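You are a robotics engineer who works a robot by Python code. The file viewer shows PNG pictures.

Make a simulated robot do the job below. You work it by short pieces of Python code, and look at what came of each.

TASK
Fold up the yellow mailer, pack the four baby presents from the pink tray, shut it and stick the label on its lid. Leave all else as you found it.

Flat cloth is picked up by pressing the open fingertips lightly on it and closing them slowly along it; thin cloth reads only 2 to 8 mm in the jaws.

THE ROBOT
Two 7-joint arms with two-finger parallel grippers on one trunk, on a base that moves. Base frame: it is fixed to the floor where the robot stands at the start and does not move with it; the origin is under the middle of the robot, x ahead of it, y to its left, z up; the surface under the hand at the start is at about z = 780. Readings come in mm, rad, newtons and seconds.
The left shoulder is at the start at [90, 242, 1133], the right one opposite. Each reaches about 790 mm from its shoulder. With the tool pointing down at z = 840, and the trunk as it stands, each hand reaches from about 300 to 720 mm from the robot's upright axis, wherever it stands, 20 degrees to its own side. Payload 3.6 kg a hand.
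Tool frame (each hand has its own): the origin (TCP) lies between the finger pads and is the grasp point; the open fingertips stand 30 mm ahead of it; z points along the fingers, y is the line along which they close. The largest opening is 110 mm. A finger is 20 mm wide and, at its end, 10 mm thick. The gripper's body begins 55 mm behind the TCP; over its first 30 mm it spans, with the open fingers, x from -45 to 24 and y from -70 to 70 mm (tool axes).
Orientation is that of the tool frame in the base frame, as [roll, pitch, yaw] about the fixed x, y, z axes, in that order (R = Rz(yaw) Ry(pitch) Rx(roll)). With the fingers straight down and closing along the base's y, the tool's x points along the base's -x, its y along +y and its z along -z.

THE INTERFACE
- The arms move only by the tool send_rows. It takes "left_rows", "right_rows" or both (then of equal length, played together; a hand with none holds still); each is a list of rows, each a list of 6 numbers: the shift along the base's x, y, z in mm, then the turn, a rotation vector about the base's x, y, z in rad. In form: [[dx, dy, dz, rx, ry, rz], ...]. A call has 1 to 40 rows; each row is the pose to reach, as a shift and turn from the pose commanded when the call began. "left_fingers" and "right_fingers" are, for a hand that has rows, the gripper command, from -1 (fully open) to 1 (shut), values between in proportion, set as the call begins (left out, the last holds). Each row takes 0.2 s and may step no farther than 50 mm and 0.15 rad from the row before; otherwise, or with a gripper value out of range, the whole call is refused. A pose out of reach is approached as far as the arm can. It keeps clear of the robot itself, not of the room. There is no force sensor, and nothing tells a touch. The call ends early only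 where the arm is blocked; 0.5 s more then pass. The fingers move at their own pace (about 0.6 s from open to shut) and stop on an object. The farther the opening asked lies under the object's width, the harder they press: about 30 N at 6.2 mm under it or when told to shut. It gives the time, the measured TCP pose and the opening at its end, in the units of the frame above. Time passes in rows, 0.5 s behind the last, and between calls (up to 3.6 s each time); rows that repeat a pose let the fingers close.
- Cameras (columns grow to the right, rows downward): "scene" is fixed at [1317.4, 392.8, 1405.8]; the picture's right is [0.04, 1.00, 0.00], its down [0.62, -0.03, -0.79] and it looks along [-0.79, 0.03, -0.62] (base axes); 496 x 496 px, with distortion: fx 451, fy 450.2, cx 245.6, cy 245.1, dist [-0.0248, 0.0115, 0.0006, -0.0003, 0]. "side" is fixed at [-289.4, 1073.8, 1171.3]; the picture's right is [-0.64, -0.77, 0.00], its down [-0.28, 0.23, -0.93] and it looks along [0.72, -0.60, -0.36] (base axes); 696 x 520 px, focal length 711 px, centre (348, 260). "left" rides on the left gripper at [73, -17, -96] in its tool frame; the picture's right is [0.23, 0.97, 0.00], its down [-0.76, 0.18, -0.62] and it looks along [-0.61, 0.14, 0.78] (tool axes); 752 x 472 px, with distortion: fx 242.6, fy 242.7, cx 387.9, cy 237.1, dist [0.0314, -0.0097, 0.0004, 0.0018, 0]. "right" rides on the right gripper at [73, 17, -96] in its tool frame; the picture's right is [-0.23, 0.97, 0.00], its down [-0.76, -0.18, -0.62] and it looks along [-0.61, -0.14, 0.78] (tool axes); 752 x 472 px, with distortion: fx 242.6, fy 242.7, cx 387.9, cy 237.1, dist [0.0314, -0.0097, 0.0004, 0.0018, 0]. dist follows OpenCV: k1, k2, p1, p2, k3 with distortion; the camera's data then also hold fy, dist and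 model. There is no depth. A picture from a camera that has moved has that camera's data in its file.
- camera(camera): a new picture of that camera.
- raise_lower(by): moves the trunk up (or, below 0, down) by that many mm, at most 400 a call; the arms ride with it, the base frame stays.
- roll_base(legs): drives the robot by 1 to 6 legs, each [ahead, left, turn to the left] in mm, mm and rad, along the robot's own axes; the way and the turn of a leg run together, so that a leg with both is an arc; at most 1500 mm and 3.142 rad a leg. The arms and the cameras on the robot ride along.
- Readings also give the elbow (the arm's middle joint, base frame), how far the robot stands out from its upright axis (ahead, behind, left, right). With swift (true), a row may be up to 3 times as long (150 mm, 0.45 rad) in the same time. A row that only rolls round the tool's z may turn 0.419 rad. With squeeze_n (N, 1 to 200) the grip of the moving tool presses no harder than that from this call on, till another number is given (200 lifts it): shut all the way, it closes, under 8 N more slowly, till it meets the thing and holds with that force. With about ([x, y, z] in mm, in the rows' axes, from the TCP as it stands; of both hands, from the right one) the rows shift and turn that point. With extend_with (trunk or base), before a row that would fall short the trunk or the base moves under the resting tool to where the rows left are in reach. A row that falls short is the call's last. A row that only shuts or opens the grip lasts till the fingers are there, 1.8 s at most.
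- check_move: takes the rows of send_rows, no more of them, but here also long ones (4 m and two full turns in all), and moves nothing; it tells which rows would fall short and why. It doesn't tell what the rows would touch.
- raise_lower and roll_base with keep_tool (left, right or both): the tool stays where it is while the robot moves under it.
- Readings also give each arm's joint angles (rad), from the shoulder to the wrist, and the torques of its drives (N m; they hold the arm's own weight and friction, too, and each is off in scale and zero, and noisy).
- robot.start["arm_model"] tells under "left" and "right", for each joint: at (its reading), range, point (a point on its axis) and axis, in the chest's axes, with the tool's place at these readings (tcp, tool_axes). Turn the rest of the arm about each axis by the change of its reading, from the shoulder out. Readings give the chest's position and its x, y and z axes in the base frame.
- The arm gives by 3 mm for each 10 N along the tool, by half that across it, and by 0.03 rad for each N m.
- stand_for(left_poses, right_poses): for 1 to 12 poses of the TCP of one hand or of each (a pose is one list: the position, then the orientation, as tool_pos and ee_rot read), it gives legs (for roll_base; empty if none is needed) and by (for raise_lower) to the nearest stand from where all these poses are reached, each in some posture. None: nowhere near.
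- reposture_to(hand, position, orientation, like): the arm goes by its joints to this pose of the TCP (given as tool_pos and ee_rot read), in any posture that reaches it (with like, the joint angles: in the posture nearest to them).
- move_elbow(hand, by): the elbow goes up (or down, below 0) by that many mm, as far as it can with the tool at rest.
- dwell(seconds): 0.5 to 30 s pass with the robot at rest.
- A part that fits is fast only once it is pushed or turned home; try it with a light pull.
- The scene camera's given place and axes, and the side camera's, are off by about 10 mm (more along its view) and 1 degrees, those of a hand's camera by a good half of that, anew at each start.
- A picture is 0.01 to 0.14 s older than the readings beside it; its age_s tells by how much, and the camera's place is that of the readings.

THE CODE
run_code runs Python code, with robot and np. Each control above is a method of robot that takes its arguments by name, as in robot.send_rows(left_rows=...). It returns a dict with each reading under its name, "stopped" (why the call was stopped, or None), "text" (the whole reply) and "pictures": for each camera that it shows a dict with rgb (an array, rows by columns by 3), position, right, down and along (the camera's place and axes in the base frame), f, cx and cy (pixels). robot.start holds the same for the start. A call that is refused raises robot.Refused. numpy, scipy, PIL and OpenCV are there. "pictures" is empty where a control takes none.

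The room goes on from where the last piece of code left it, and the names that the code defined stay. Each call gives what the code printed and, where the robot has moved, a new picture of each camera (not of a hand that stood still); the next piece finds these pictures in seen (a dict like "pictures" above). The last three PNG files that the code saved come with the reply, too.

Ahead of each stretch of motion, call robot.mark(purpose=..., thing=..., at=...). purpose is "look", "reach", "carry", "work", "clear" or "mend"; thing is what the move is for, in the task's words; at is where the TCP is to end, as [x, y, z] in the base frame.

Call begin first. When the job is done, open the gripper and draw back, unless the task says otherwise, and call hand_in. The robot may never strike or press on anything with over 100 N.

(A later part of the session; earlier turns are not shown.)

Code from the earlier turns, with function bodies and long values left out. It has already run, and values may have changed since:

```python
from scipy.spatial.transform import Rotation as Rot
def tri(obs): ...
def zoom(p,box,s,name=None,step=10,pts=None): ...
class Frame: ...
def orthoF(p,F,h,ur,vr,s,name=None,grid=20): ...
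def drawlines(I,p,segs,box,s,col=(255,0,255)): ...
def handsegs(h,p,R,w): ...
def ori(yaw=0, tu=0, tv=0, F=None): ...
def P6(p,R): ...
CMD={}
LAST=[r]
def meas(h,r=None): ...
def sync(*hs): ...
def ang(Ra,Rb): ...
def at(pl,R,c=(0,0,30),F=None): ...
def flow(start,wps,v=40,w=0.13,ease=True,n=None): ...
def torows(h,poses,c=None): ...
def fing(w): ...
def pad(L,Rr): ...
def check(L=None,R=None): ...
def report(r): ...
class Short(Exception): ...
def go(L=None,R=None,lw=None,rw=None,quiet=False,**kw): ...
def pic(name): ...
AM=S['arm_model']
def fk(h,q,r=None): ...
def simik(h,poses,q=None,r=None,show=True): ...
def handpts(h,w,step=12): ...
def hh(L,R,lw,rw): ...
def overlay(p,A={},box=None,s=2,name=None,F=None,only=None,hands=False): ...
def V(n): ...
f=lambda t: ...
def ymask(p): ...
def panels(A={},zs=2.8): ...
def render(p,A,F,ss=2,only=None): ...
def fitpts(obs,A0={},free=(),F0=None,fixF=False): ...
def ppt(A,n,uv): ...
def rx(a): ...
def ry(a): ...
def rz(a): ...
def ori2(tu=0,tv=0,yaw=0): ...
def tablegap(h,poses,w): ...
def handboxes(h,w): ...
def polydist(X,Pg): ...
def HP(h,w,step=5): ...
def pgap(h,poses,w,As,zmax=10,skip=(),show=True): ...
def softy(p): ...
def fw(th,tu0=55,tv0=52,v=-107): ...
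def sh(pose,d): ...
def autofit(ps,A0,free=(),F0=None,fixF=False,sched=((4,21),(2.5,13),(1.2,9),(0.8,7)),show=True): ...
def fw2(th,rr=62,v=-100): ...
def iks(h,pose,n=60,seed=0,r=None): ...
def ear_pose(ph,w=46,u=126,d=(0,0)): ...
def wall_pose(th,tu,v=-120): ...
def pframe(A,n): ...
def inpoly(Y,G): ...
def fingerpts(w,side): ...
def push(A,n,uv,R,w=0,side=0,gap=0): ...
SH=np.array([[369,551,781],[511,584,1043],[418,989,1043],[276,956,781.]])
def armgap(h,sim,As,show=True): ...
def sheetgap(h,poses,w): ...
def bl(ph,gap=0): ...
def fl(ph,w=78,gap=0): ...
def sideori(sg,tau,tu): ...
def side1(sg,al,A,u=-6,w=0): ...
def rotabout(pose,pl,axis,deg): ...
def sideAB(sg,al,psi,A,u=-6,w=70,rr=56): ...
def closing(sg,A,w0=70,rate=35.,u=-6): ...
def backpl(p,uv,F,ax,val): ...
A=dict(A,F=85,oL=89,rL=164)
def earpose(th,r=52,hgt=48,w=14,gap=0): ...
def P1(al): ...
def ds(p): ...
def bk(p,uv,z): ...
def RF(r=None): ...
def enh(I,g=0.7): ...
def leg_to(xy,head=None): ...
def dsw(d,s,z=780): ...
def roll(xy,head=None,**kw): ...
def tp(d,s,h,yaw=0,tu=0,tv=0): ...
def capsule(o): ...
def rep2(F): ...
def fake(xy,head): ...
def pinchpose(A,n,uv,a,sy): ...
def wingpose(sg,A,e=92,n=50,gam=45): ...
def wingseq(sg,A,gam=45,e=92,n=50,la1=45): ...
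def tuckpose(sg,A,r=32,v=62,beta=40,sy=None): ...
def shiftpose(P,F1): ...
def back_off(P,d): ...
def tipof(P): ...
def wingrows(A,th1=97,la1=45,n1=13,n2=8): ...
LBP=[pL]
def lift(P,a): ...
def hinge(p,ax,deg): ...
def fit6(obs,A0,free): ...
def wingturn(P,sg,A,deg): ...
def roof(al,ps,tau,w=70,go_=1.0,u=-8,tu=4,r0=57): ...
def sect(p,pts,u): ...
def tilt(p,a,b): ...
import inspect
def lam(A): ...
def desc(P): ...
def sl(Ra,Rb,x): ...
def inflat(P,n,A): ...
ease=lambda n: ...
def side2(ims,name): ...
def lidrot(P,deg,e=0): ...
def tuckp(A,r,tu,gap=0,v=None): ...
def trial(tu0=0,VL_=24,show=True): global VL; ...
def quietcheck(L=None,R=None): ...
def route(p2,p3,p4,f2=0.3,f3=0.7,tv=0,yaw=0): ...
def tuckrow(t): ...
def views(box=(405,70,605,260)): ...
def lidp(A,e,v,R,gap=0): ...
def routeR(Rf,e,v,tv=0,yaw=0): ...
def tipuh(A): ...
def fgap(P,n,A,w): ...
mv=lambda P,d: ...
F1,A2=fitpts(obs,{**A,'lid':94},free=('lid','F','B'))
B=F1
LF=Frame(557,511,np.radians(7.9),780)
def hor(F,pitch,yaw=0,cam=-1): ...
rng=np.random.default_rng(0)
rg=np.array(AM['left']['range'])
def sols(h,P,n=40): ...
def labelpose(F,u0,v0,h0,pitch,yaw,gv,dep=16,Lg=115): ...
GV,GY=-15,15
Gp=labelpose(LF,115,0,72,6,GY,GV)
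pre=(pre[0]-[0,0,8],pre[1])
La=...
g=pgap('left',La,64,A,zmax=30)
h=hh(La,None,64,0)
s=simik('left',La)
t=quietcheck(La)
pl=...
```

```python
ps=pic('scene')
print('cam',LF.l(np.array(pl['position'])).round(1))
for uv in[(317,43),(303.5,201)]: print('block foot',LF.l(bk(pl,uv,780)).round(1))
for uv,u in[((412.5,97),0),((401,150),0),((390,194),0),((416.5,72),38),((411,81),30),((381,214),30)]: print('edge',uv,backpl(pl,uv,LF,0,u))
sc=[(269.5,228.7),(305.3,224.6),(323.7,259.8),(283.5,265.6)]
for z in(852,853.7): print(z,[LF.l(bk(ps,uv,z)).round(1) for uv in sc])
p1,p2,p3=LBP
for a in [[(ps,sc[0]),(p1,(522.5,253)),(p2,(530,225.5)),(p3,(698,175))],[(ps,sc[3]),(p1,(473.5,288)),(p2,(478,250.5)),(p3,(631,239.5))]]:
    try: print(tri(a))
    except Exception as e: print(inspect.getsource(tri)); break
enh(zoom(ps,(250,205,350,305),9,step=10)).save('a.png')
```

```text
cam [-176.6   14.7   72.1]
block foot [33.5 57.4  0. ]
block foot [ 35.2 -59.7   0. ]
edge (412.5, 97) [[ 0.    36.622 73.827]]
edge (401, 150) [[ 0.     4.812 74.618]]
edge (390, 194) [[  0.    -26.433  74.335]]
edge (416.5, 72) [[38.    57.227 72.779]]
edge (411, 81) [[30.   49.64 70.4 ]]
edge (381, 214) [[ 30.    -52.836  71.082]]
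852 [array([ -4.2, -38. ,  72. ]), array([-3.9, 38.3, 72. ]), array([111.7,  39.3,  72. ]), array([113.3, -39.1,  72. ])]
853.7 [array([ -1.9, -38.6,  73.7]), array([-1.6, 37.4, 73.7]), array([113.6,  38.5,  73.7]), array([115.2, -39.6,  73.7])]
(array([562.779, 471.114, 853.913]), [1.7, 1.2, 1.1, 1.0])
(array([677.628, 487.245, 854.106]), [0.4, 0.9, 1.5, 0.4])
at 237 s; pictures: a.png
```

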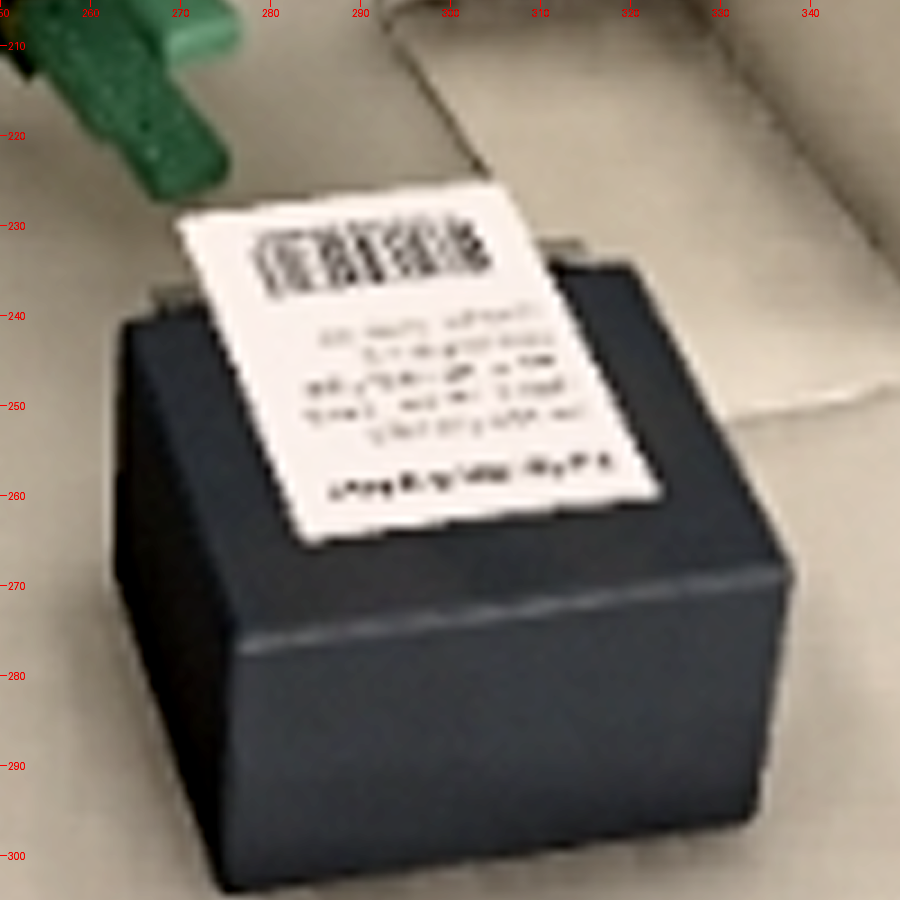

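```python
LF=Frame(*LF.w((-0.5,-0.7,0))[:2],np.radians(7.9),780)
Gp=labelpose(LF,115,0,72.3,1.5,GY,GV,dep=17); print(LF.l(Gp[0]+30*Gp[1][:,2]))
La=flow(CMD['left'],[back_off(Gp,22),Gp],n=5); tablegap('left',La,30); sheetgap('left',La,30); t=quietcheck(La); print(t)
if 'every row' in t:
    robot.mark(purpose='reach',thing='label',at=[float(x) for x in Gp[0]])
    go(L=La,quiet=True); rep2(LF)
    p_a=pic('left'); p,R_=meas('left'); hz=LF.l(p+30*R_[:,2])[2]
    if abs(hz-74.9)<2:
        go(L=[CMD['left']]*3,lw=0,quiet=True); rep2(LF)
    side2([enh(zoom(p_a,(320,60,480,280),4,step=20)),enh(zoom(pic('left'),(320,60,480,280),4,step=20))],'a.png'); enh(zoom(pic('scene'),(240,195,350,305),8,step=10)).save('b.png')
```

```text
[ 17.034 -15.     74.865]
table gap [27 23 20 20 20]
sheet gap [40, 36, 35, 33, 33]
every row is in reach
left tip [ 18.1 -13.1  75.6] err [1.1 1.9 0.9] w 30.4
right tip [ -84.4 -424.   127.2] err [ 0.5 -0.9 -0.8] w 0.1
left tip [ 18.  -13.7  75.3] err [1.  1.3 0.4] w 0.4
right tip [ -84.5 -423.9  127.2] err [ 0.4 -0.9 -0.8] w 0.1
at 239 s; pictures: scene, left, side, a.png, b.png
```

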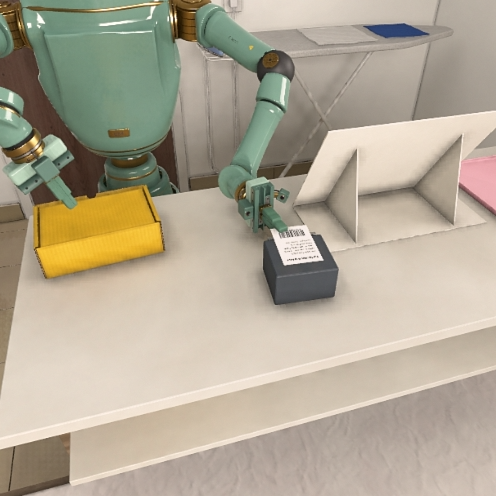

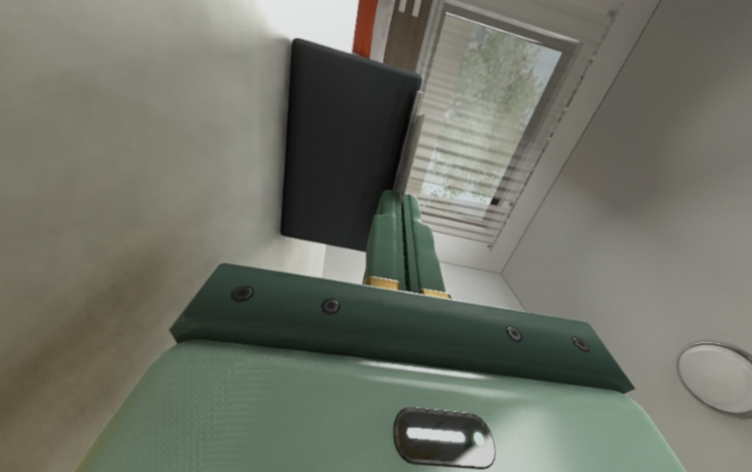

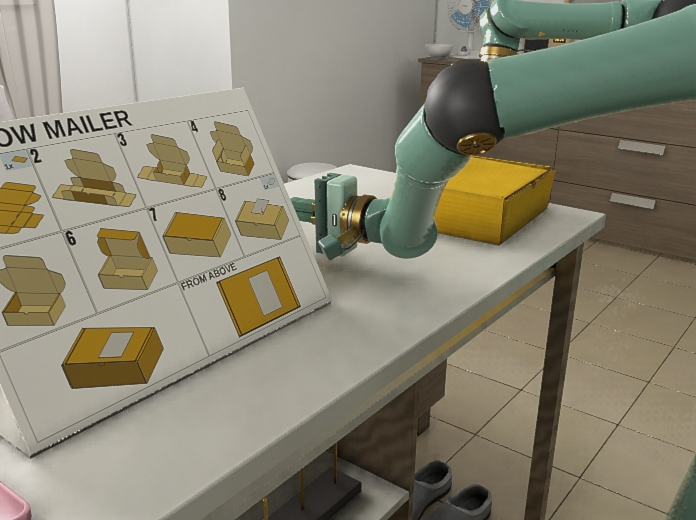

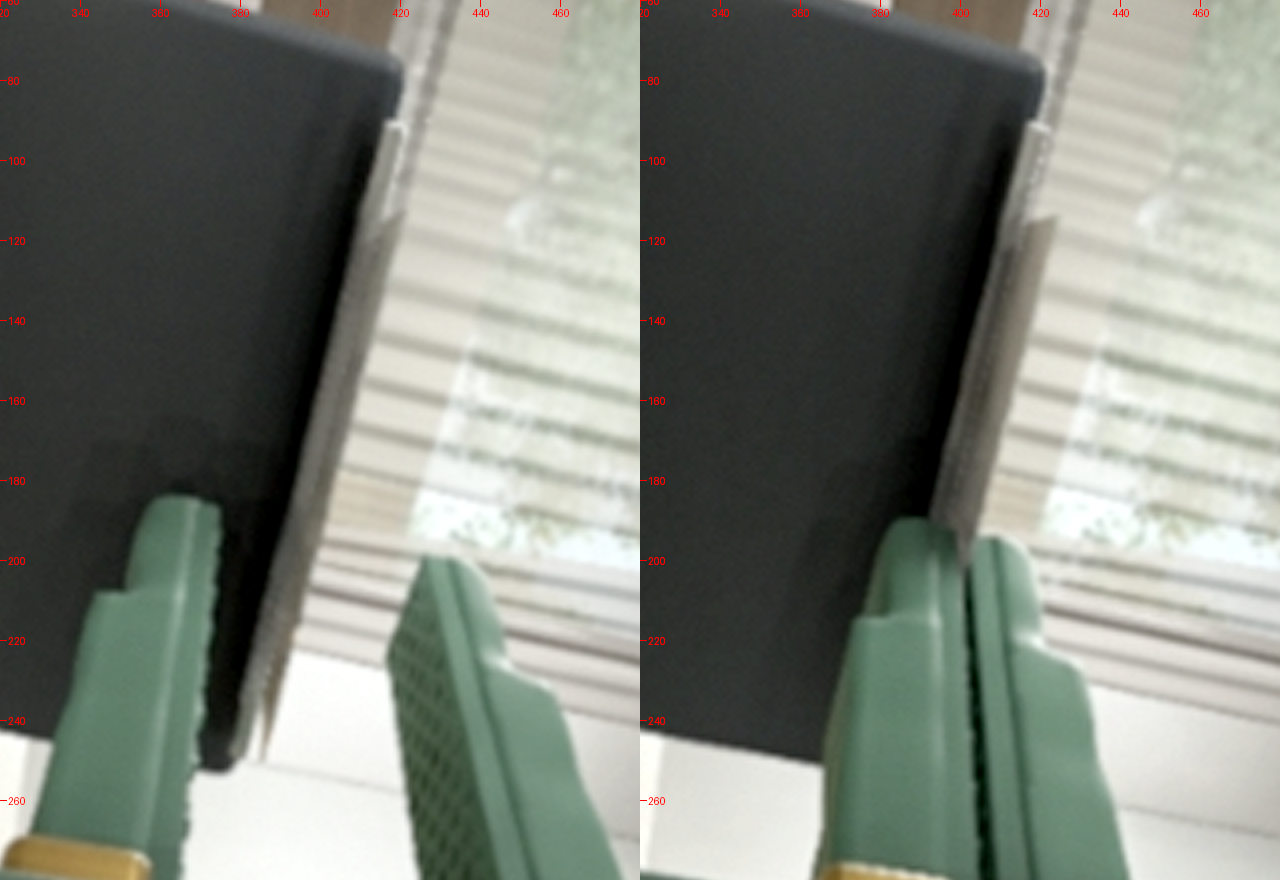

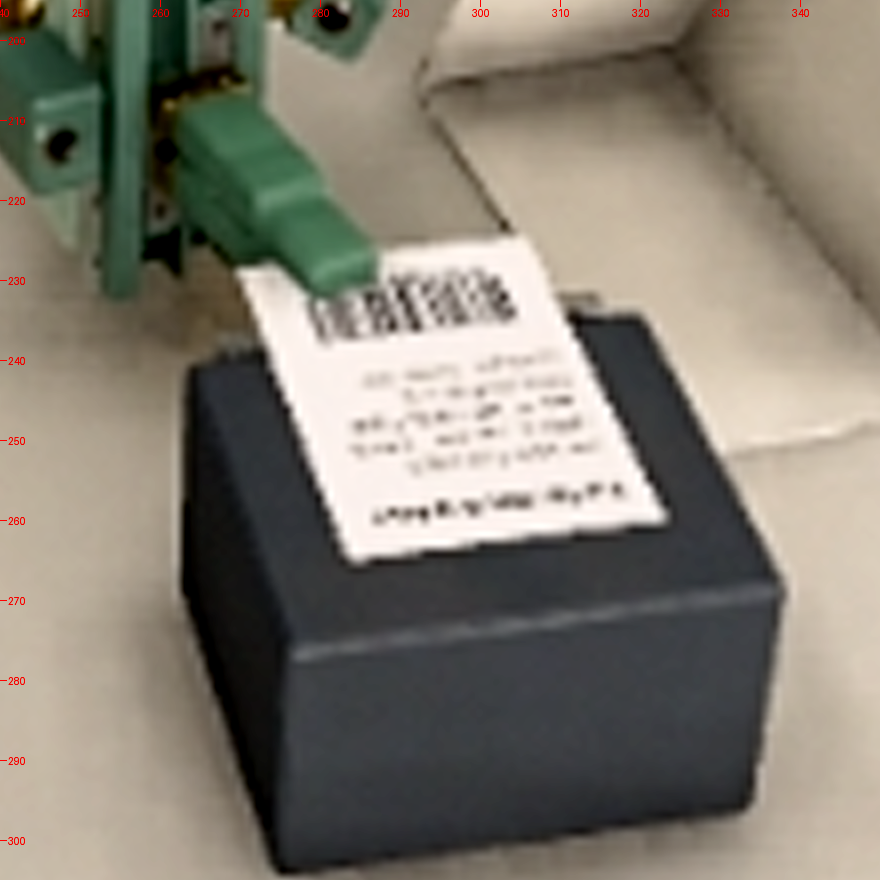

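```python
PICK=meas('left')
Up=labelpose(LF,108,-10,98,6,GY,GV,dep=17); mid=labelpose(LF,114,-1,77,5,GY,GV,dep=17)
La=flow(CMD['left'],[mid,Up],n=6); sheetgap('left',La,0)
Pp=labelpose(B,61.3,-19.5,81,7,GY,GV)
robot.mark(purpose='carry',thing='label',at=[float(x) for x in Pp[0]])
go(L=La,quiet=True); rep2(LF)
side2([enh(zoom(pic('left'),(300,0,500,280),3,step=20)),enh(zoom(pic('scene'),(235,185,350,305),7,step=10))],'a.png')
```

```text
sheet gap [33, 33, 33, 35, 38, 41]
left tip [ 10.3 -24.  108.4] err [-0.3  1.1  0.3] w 0.4
right tip [ -84.6 -423.9  127.2] err [ 0.4 -0.9 -0.8] w 0.1
at 241 s; pictures: scene, left, side, a.png
```

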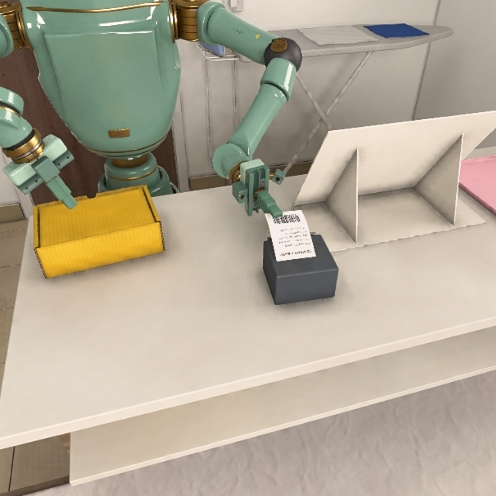

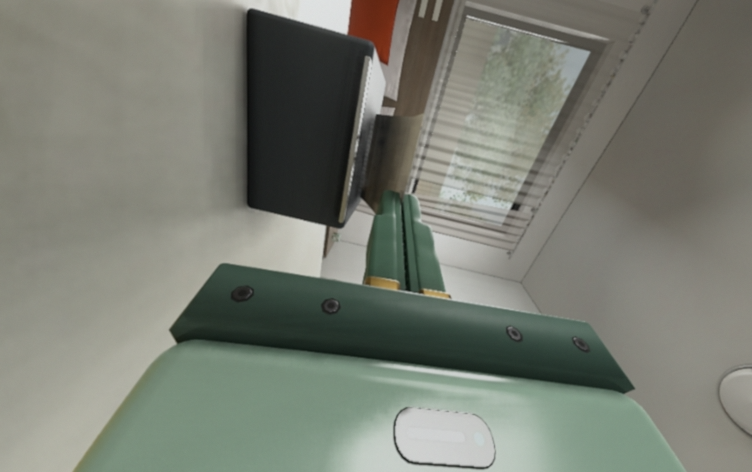

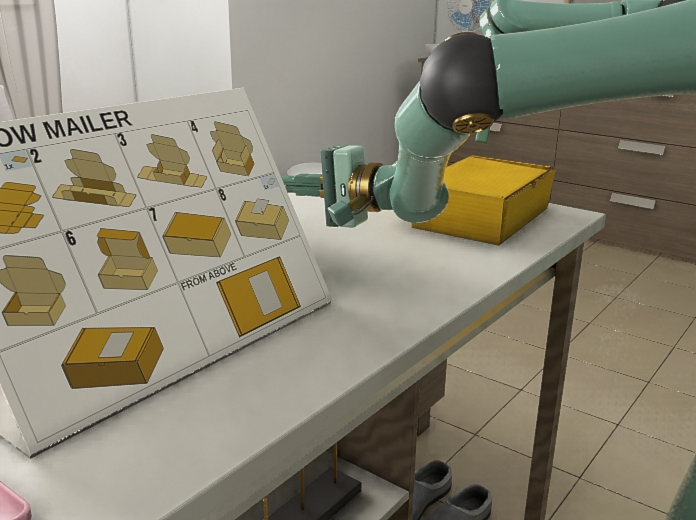

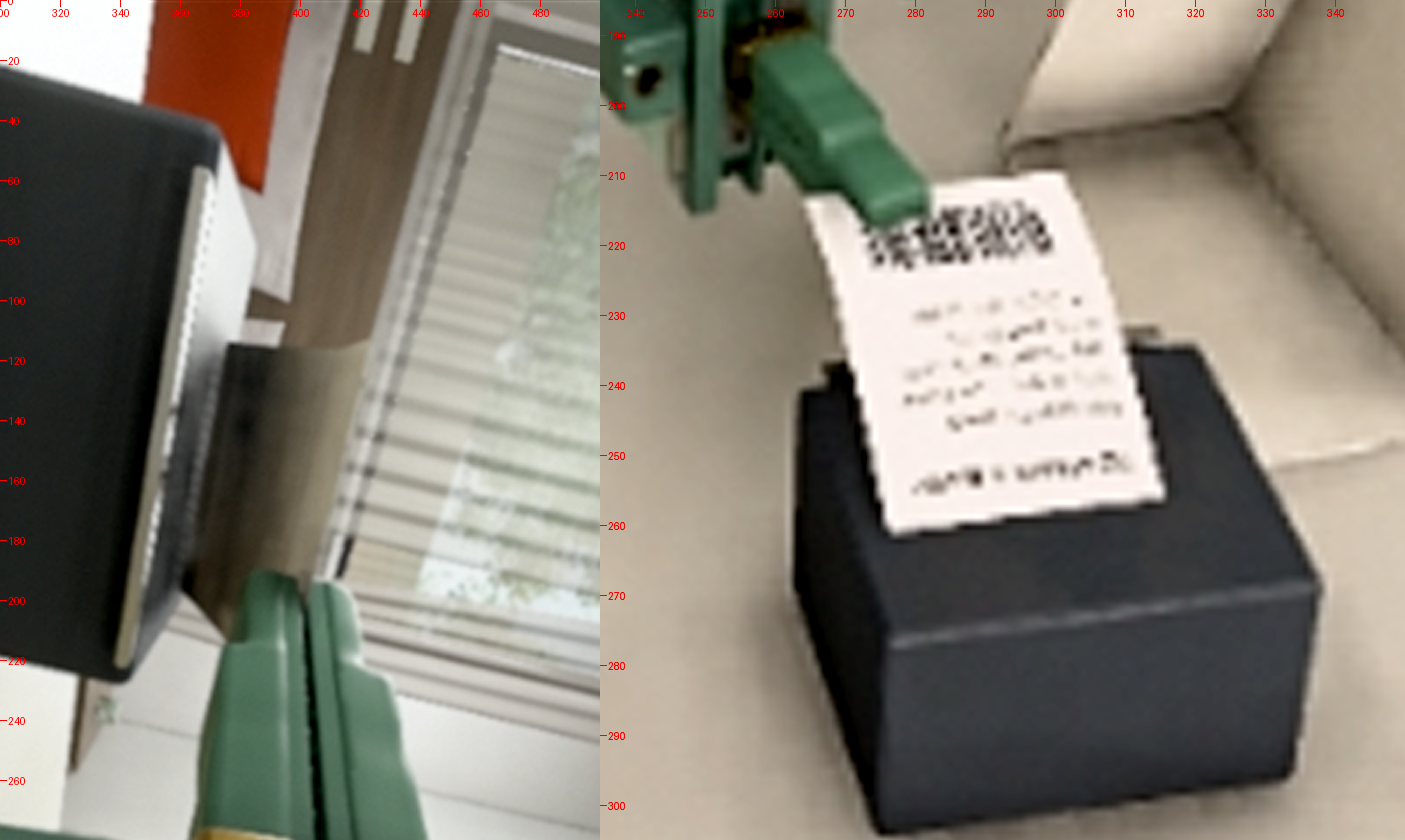

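```python
ps=V('scene'); pl=V('left')
for a,b in[((276.2,261),(360.5,196)),((315.7,256.2),(375.7,114.5)),((301,209.4),(422.5,113))]:
    X,e=tri([(ps,a),(pl,b)]); print(LF.l(X).round(1),e)
```

```text
[101.3 -48.2  74.3] [1.1, 1.1]
[101.7  27.3  74.2] [0.2, 0.2]
[ -8.4  28.2 107.8] [0.4, 0.4]
at 241 s; pictures: none, as the robot has not moved
```

```python
Hov=at((-30,-33.5,172),hor(B,5,GY,1))
w1=at((2,-50,150),hor(LF,5,GY,1),F=LF); w2=(0.55*w1[0]+0.45*Hov[0]+[0,0,22],sl(w1[1],Hov[1],0.45))
L=flow(CMD['left'],[w1,w2,Hov],v=42)
RP=ori(tu=15); Wt=at((62,-108,125),RP); R=flow(CMD['right'],[Wt],n=7)
h=hh(L,R,0,0); sheetgap('left',L,0); t=quietcheck(L,R); print(t,len(L)); print(np.array([tipof(p) for p in L]).round())
if 'every row' in t and h>20:
    robot.mark(purpose='carry',thing='label',at=[float(x) for x in Pp[0]])
    go(L,R,quiet=True); rep2(B)
    side2([enh(zoom(pic('left'),(250,0,470,280),2.5,step=20)),enh(zoom(pic('scene'),(20,120,180,290),4.5,step=10))],'a.png')
    enh(zoom(pic('side'),(400,80,600,250),5,step=10)).save('b.png')
```

```text
hand gap [292 283 268 248 221 187 154 121  94  70  46  33  34  35]
sheet gap [53, 71, 95, 128, 170, 216, 263, 307, 348, 387, 421, 450, 475, 497]
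every row is in reach 14
[[188. 329. 132.]
 [180. 316. 150.]
 [169. 298. 159.]
 [154. 272. 167.]
 [134. 239. 174.]
 [112. 202. 180.]
 [ 88. 163. 182.]
 [ 67. 127. 182.]
 [ 46.  93. 181.]
 [ 27.  61. 181.]
 [ 10.  33. 179.]
 [ -5.   8. 177.]
 [-18. -13. 175.]
 [-30. -34. 172.]]
left tip [-31.6 -30.5 174.2] err [-1.6  3.   2.2] w 0.4
right tip [  63.7 -109.   123.5] err [ 1.6 -1.1 -1.5] w 0.1
at 244 s; pictures: scene, right, left, side, a.png, b.png
```

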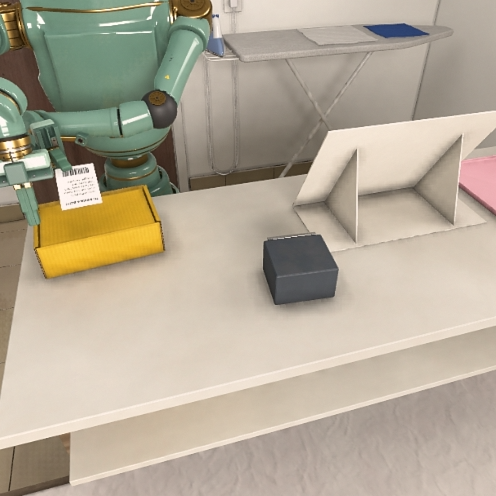

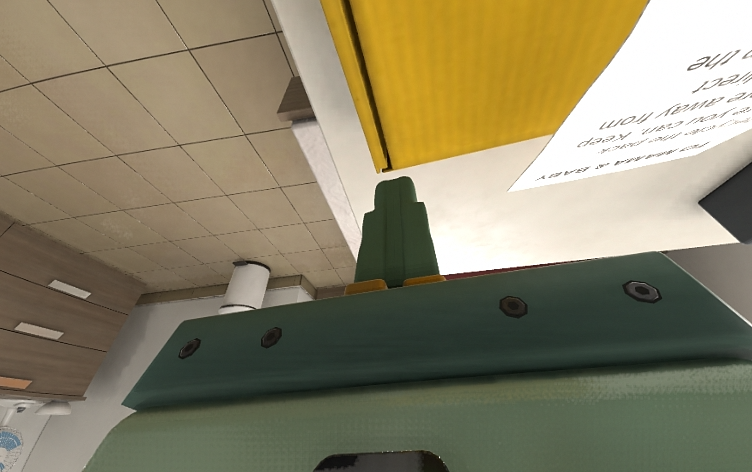

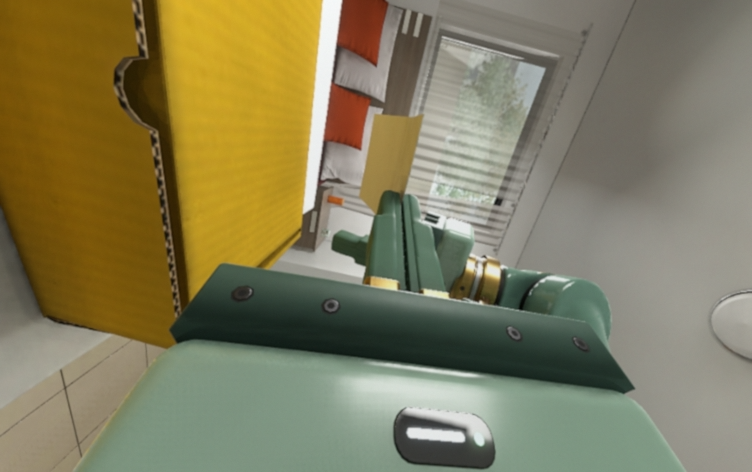

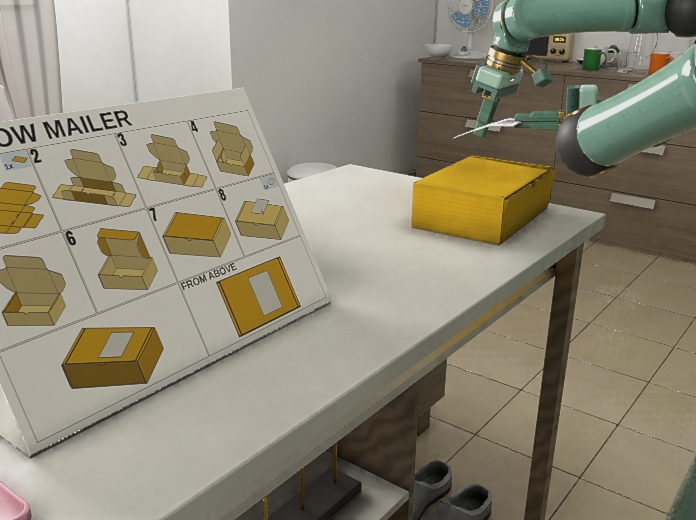

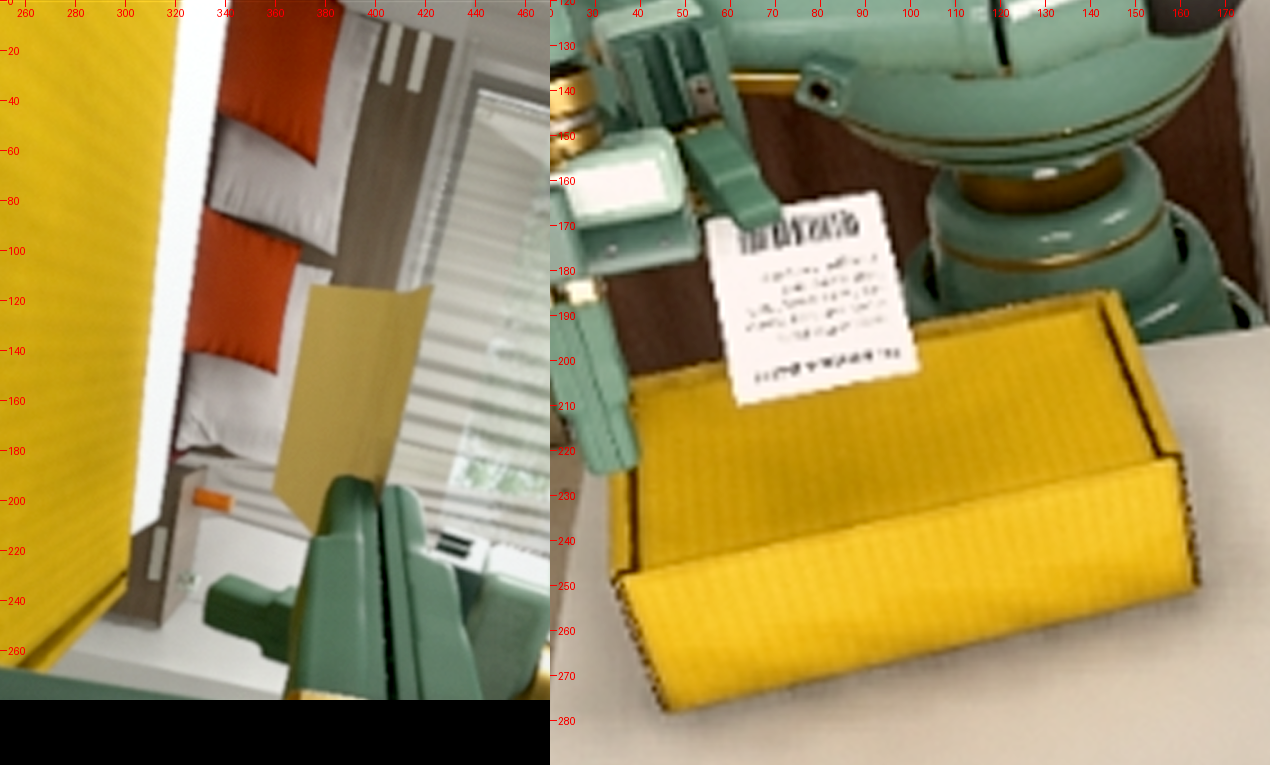

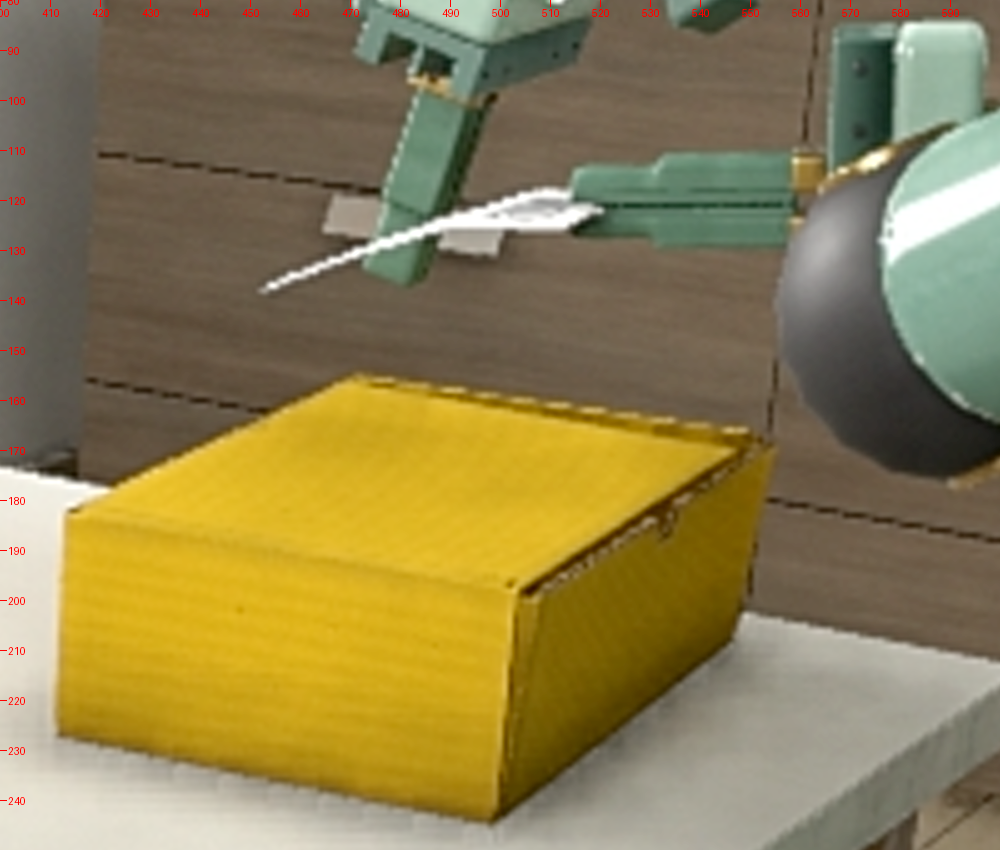

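```python
ps=V('scene'); pl=V('left'); pd=V('side'); pr=V('right')
pts={'farR':[(ps,(61.8,210)),(pl,(359,197)),(pr,(508,191.5))],'farL':[(ps,(102.2,202.4)),(pl,(373.7,113.3)),(pd,(451.7,138.5)),(pr,(747,139))],'nearL':[(ps,(92.5,162.4)),(pl,(422.5,114)),(pd,(511.5,126))]}
for k,a in pts.items():
    for aa in (a,a[:2]):
        X,e=tri(aa); print(k,B.l(X).round(1),e)
side2([orthoF(ps,B,80,(-100,100),(-135,135),3,None,20) if False else overlay(ps,A,(20,170,180,290),4,only=('lid','F','B')),overlay(pr,A,(280,0,600,220),2.2,only=('lid','B','oR','iR'))],'a.png')
overlay(pl,A,(0,0,420,380),2.4,'b.png',only=('lid','F','B'))
```

```text
farR [ 60.1 -55.  139.7] [0.6, 0.5, 0.8]
farR [ 61.  -55.5 139.8] [0.2, 0.2]
farL [ 56.7  23.9 139.9] [4.5, 3.8, 3.2, 8.3]
farL [ 60.9  20.5 138.9] [0.1, 0.1]
nearL [-45.4  20.5 172.6] [1.4, 0.4, 1.1]
nearL [-49.6  20.2 172. ] [0.3, 0.3]
at 244 s; pictures: a.png, b.png
```

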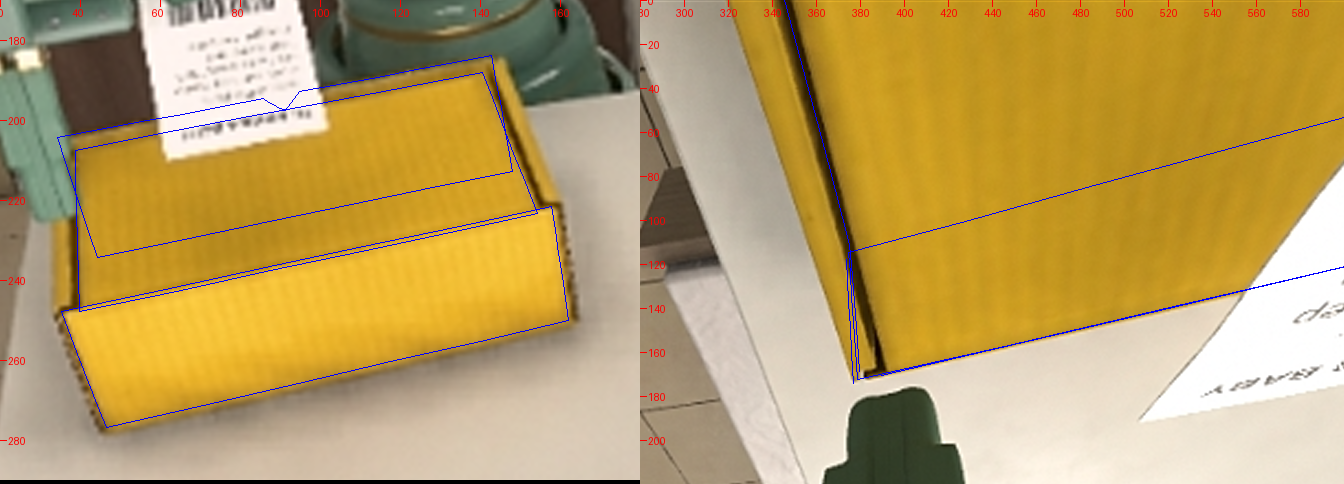

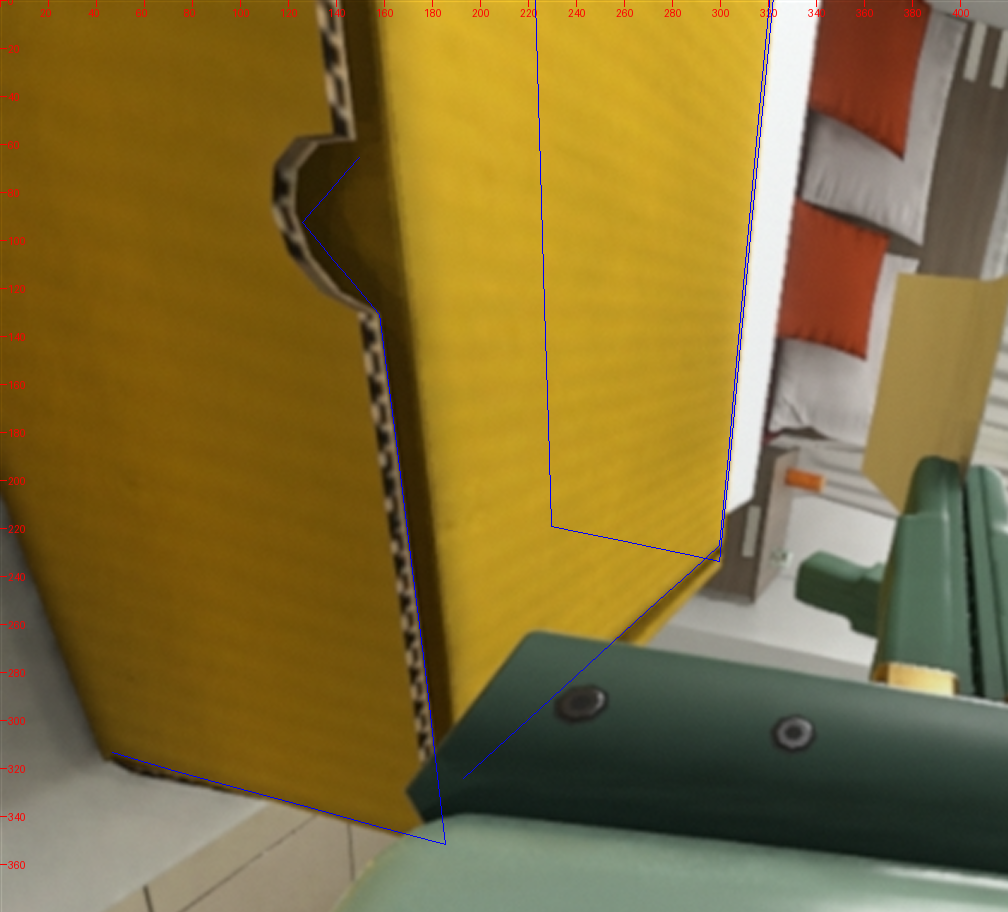

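```python
def lpose(u,v,h,pitch,e): return at(np.array([u,v,h])-e,hor(B,pitch,GY,1))
def errB(h): return B.R.T@(meas(h)[0]-CMD[h][0])
e0=np.array([-1.5,1.5,2.3])
L1=flow(CMD['left'],[lpose(-30.5,-32,123,5.5,e0)],n=5)
Lf=[lpose(u,-32,h,p,e0) for u,h,p in[(-30.5,116,5.7),(-31.8,108,6.2),(-33.3,100,6.7),(-34.2,95,7),(-34.3,93.5,7)]]
Pr=at((63.5,-19,80.5),RP); Rf=flow(CMD['right'],[at((64,-40,108),RP),at((63.5,-19,90),RP),Pr],n=8)
h=hh([Lf[-1]],Rf,0,0); g=pgap('left',Lf,0,A,zmax=30); tablegap('left',Lf,0); t=quietcheck(L1+Lf+[Lf[-1]]*8,[CMD['right']]*10+Rf); print(t)
if 'every row' in t and h>15:
    go(L=L1,quiet=True); e1=errB('left'); print(e1.round(1),tipof(meas('left')).round(1))
    Lf=[lpose(u,-32,h,p,e1) for u,h,p in[(-30.5,116,5.7),(-31.8,108,6.2),(-33.3,100,6.7),(-34.2,95,7),(-34.3,93.5,7)]]
    go(L=Lf,quiet=True); rep2(B)
    side2([enh(zoom(pic('left'),(250,0,470,280),2.5,step=20)),orthoF(pic('scene'),B,80,(-100,100),(-135,135),3,None,20)],'a.png')
    enh(zoom(pic('side'),(400,110,600,250),5,step=10)).save('b.png')
```

```text
hand gap [76 75 73 72 71 69 67 64]
panel gap F:22 lid:15 lid:8 lid:3 lid:1
table gap [65 57 50 45 44]
every row is in reach
[-1.6  1.   1.9] [-30.6 -32.4 122.8]
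left tip [-33.7 -33.8  92.7] err [-1.1 -0.6  1.1] w 0.4
right tip [  63.6 -109.4  123.5] err [ 1.5 -1.5 -1.5] w 0.1
at 247 s; pictures: scene, left, side, a.png, b.png
```

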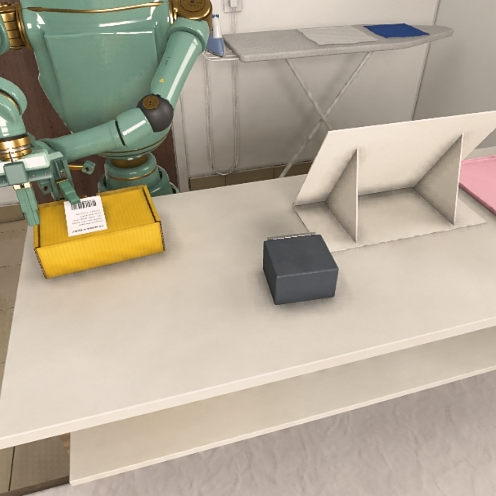

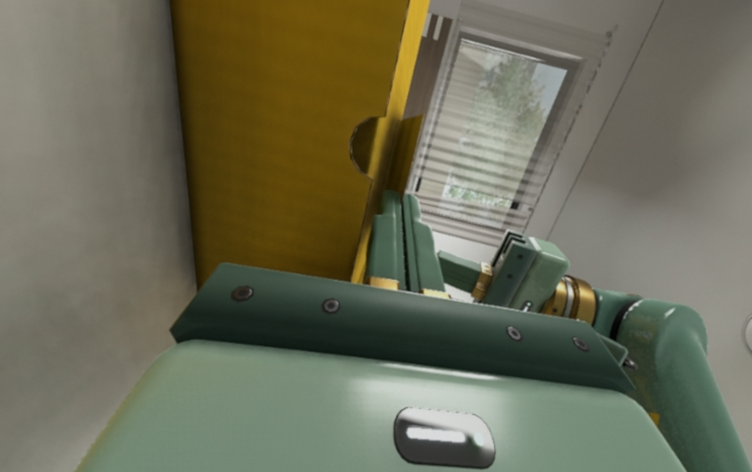

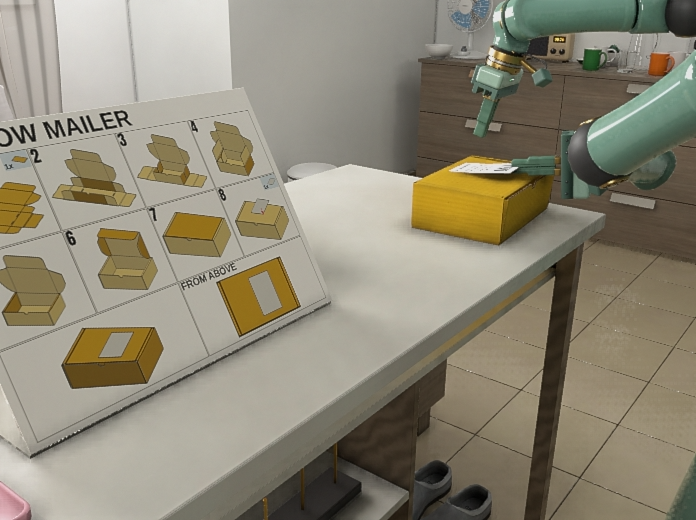

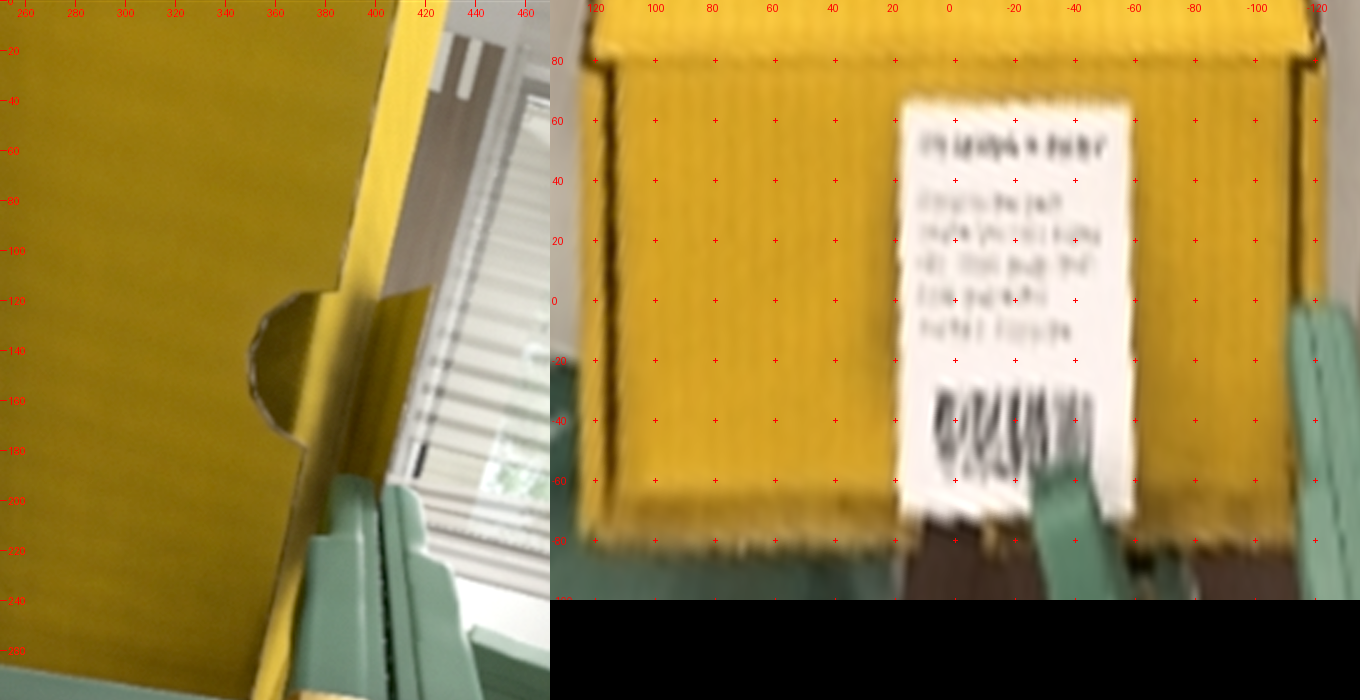

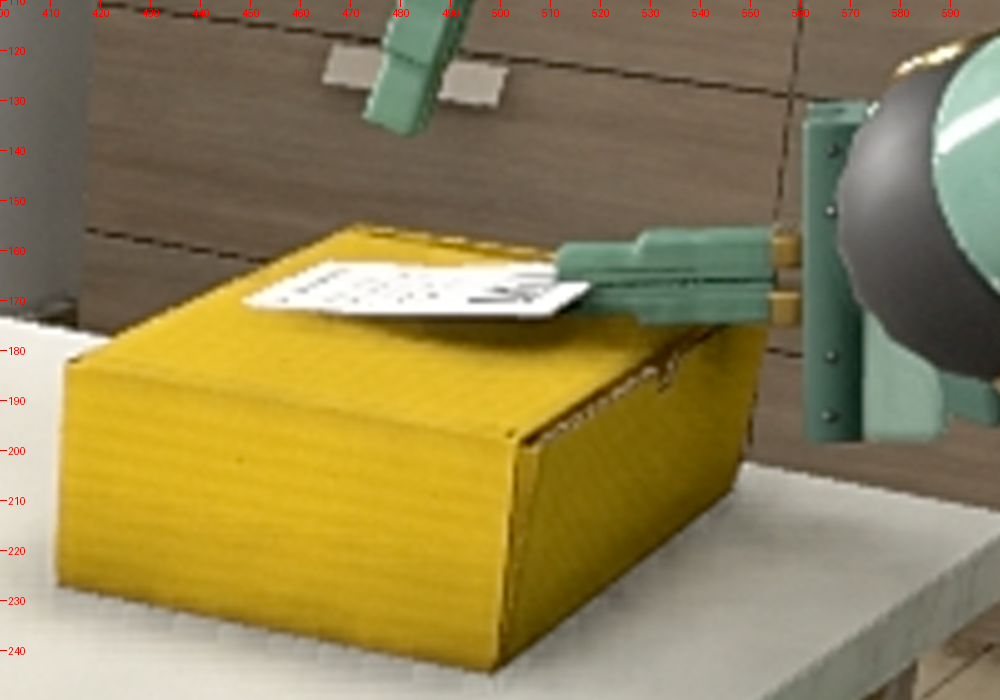

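```python
eR=np.array([1.0,0.5,0.])
rp=lambda u,h,v=-20.2:at(np.array([u,v,h])-eR,RP)
Rf=flow(CMD['right'],[rp(66,108,-42),rp(66,92),rp(66,84),rp(66,80.3)],n=9)
robot.mark(purpose='work',thing='label',at=[float(x) for x in Rf[-1][0]])
go(R=Rf,quiet=True); rep2(B)
side2([enh(zoom(pic('right'),(250,0,560,280),2.2,step=20)),orthoF(pic('scene'),B,80,(-100,100),(-135,135),3,None,20)],'a.png')
enh(zoom(pic('side'),(400,110,600,250),5,step=10)).save('b.png')
```

```text
left tip [-34.  -32.9  92.8] err [-1.4  0.3  1.2] w 0.4
right tip [ 65.7 -20.7  83.5] err [ 0.6 -0.1  3.1] w 0.1
at 249 s; pictures: scene, right, side, a.png, b.png
```

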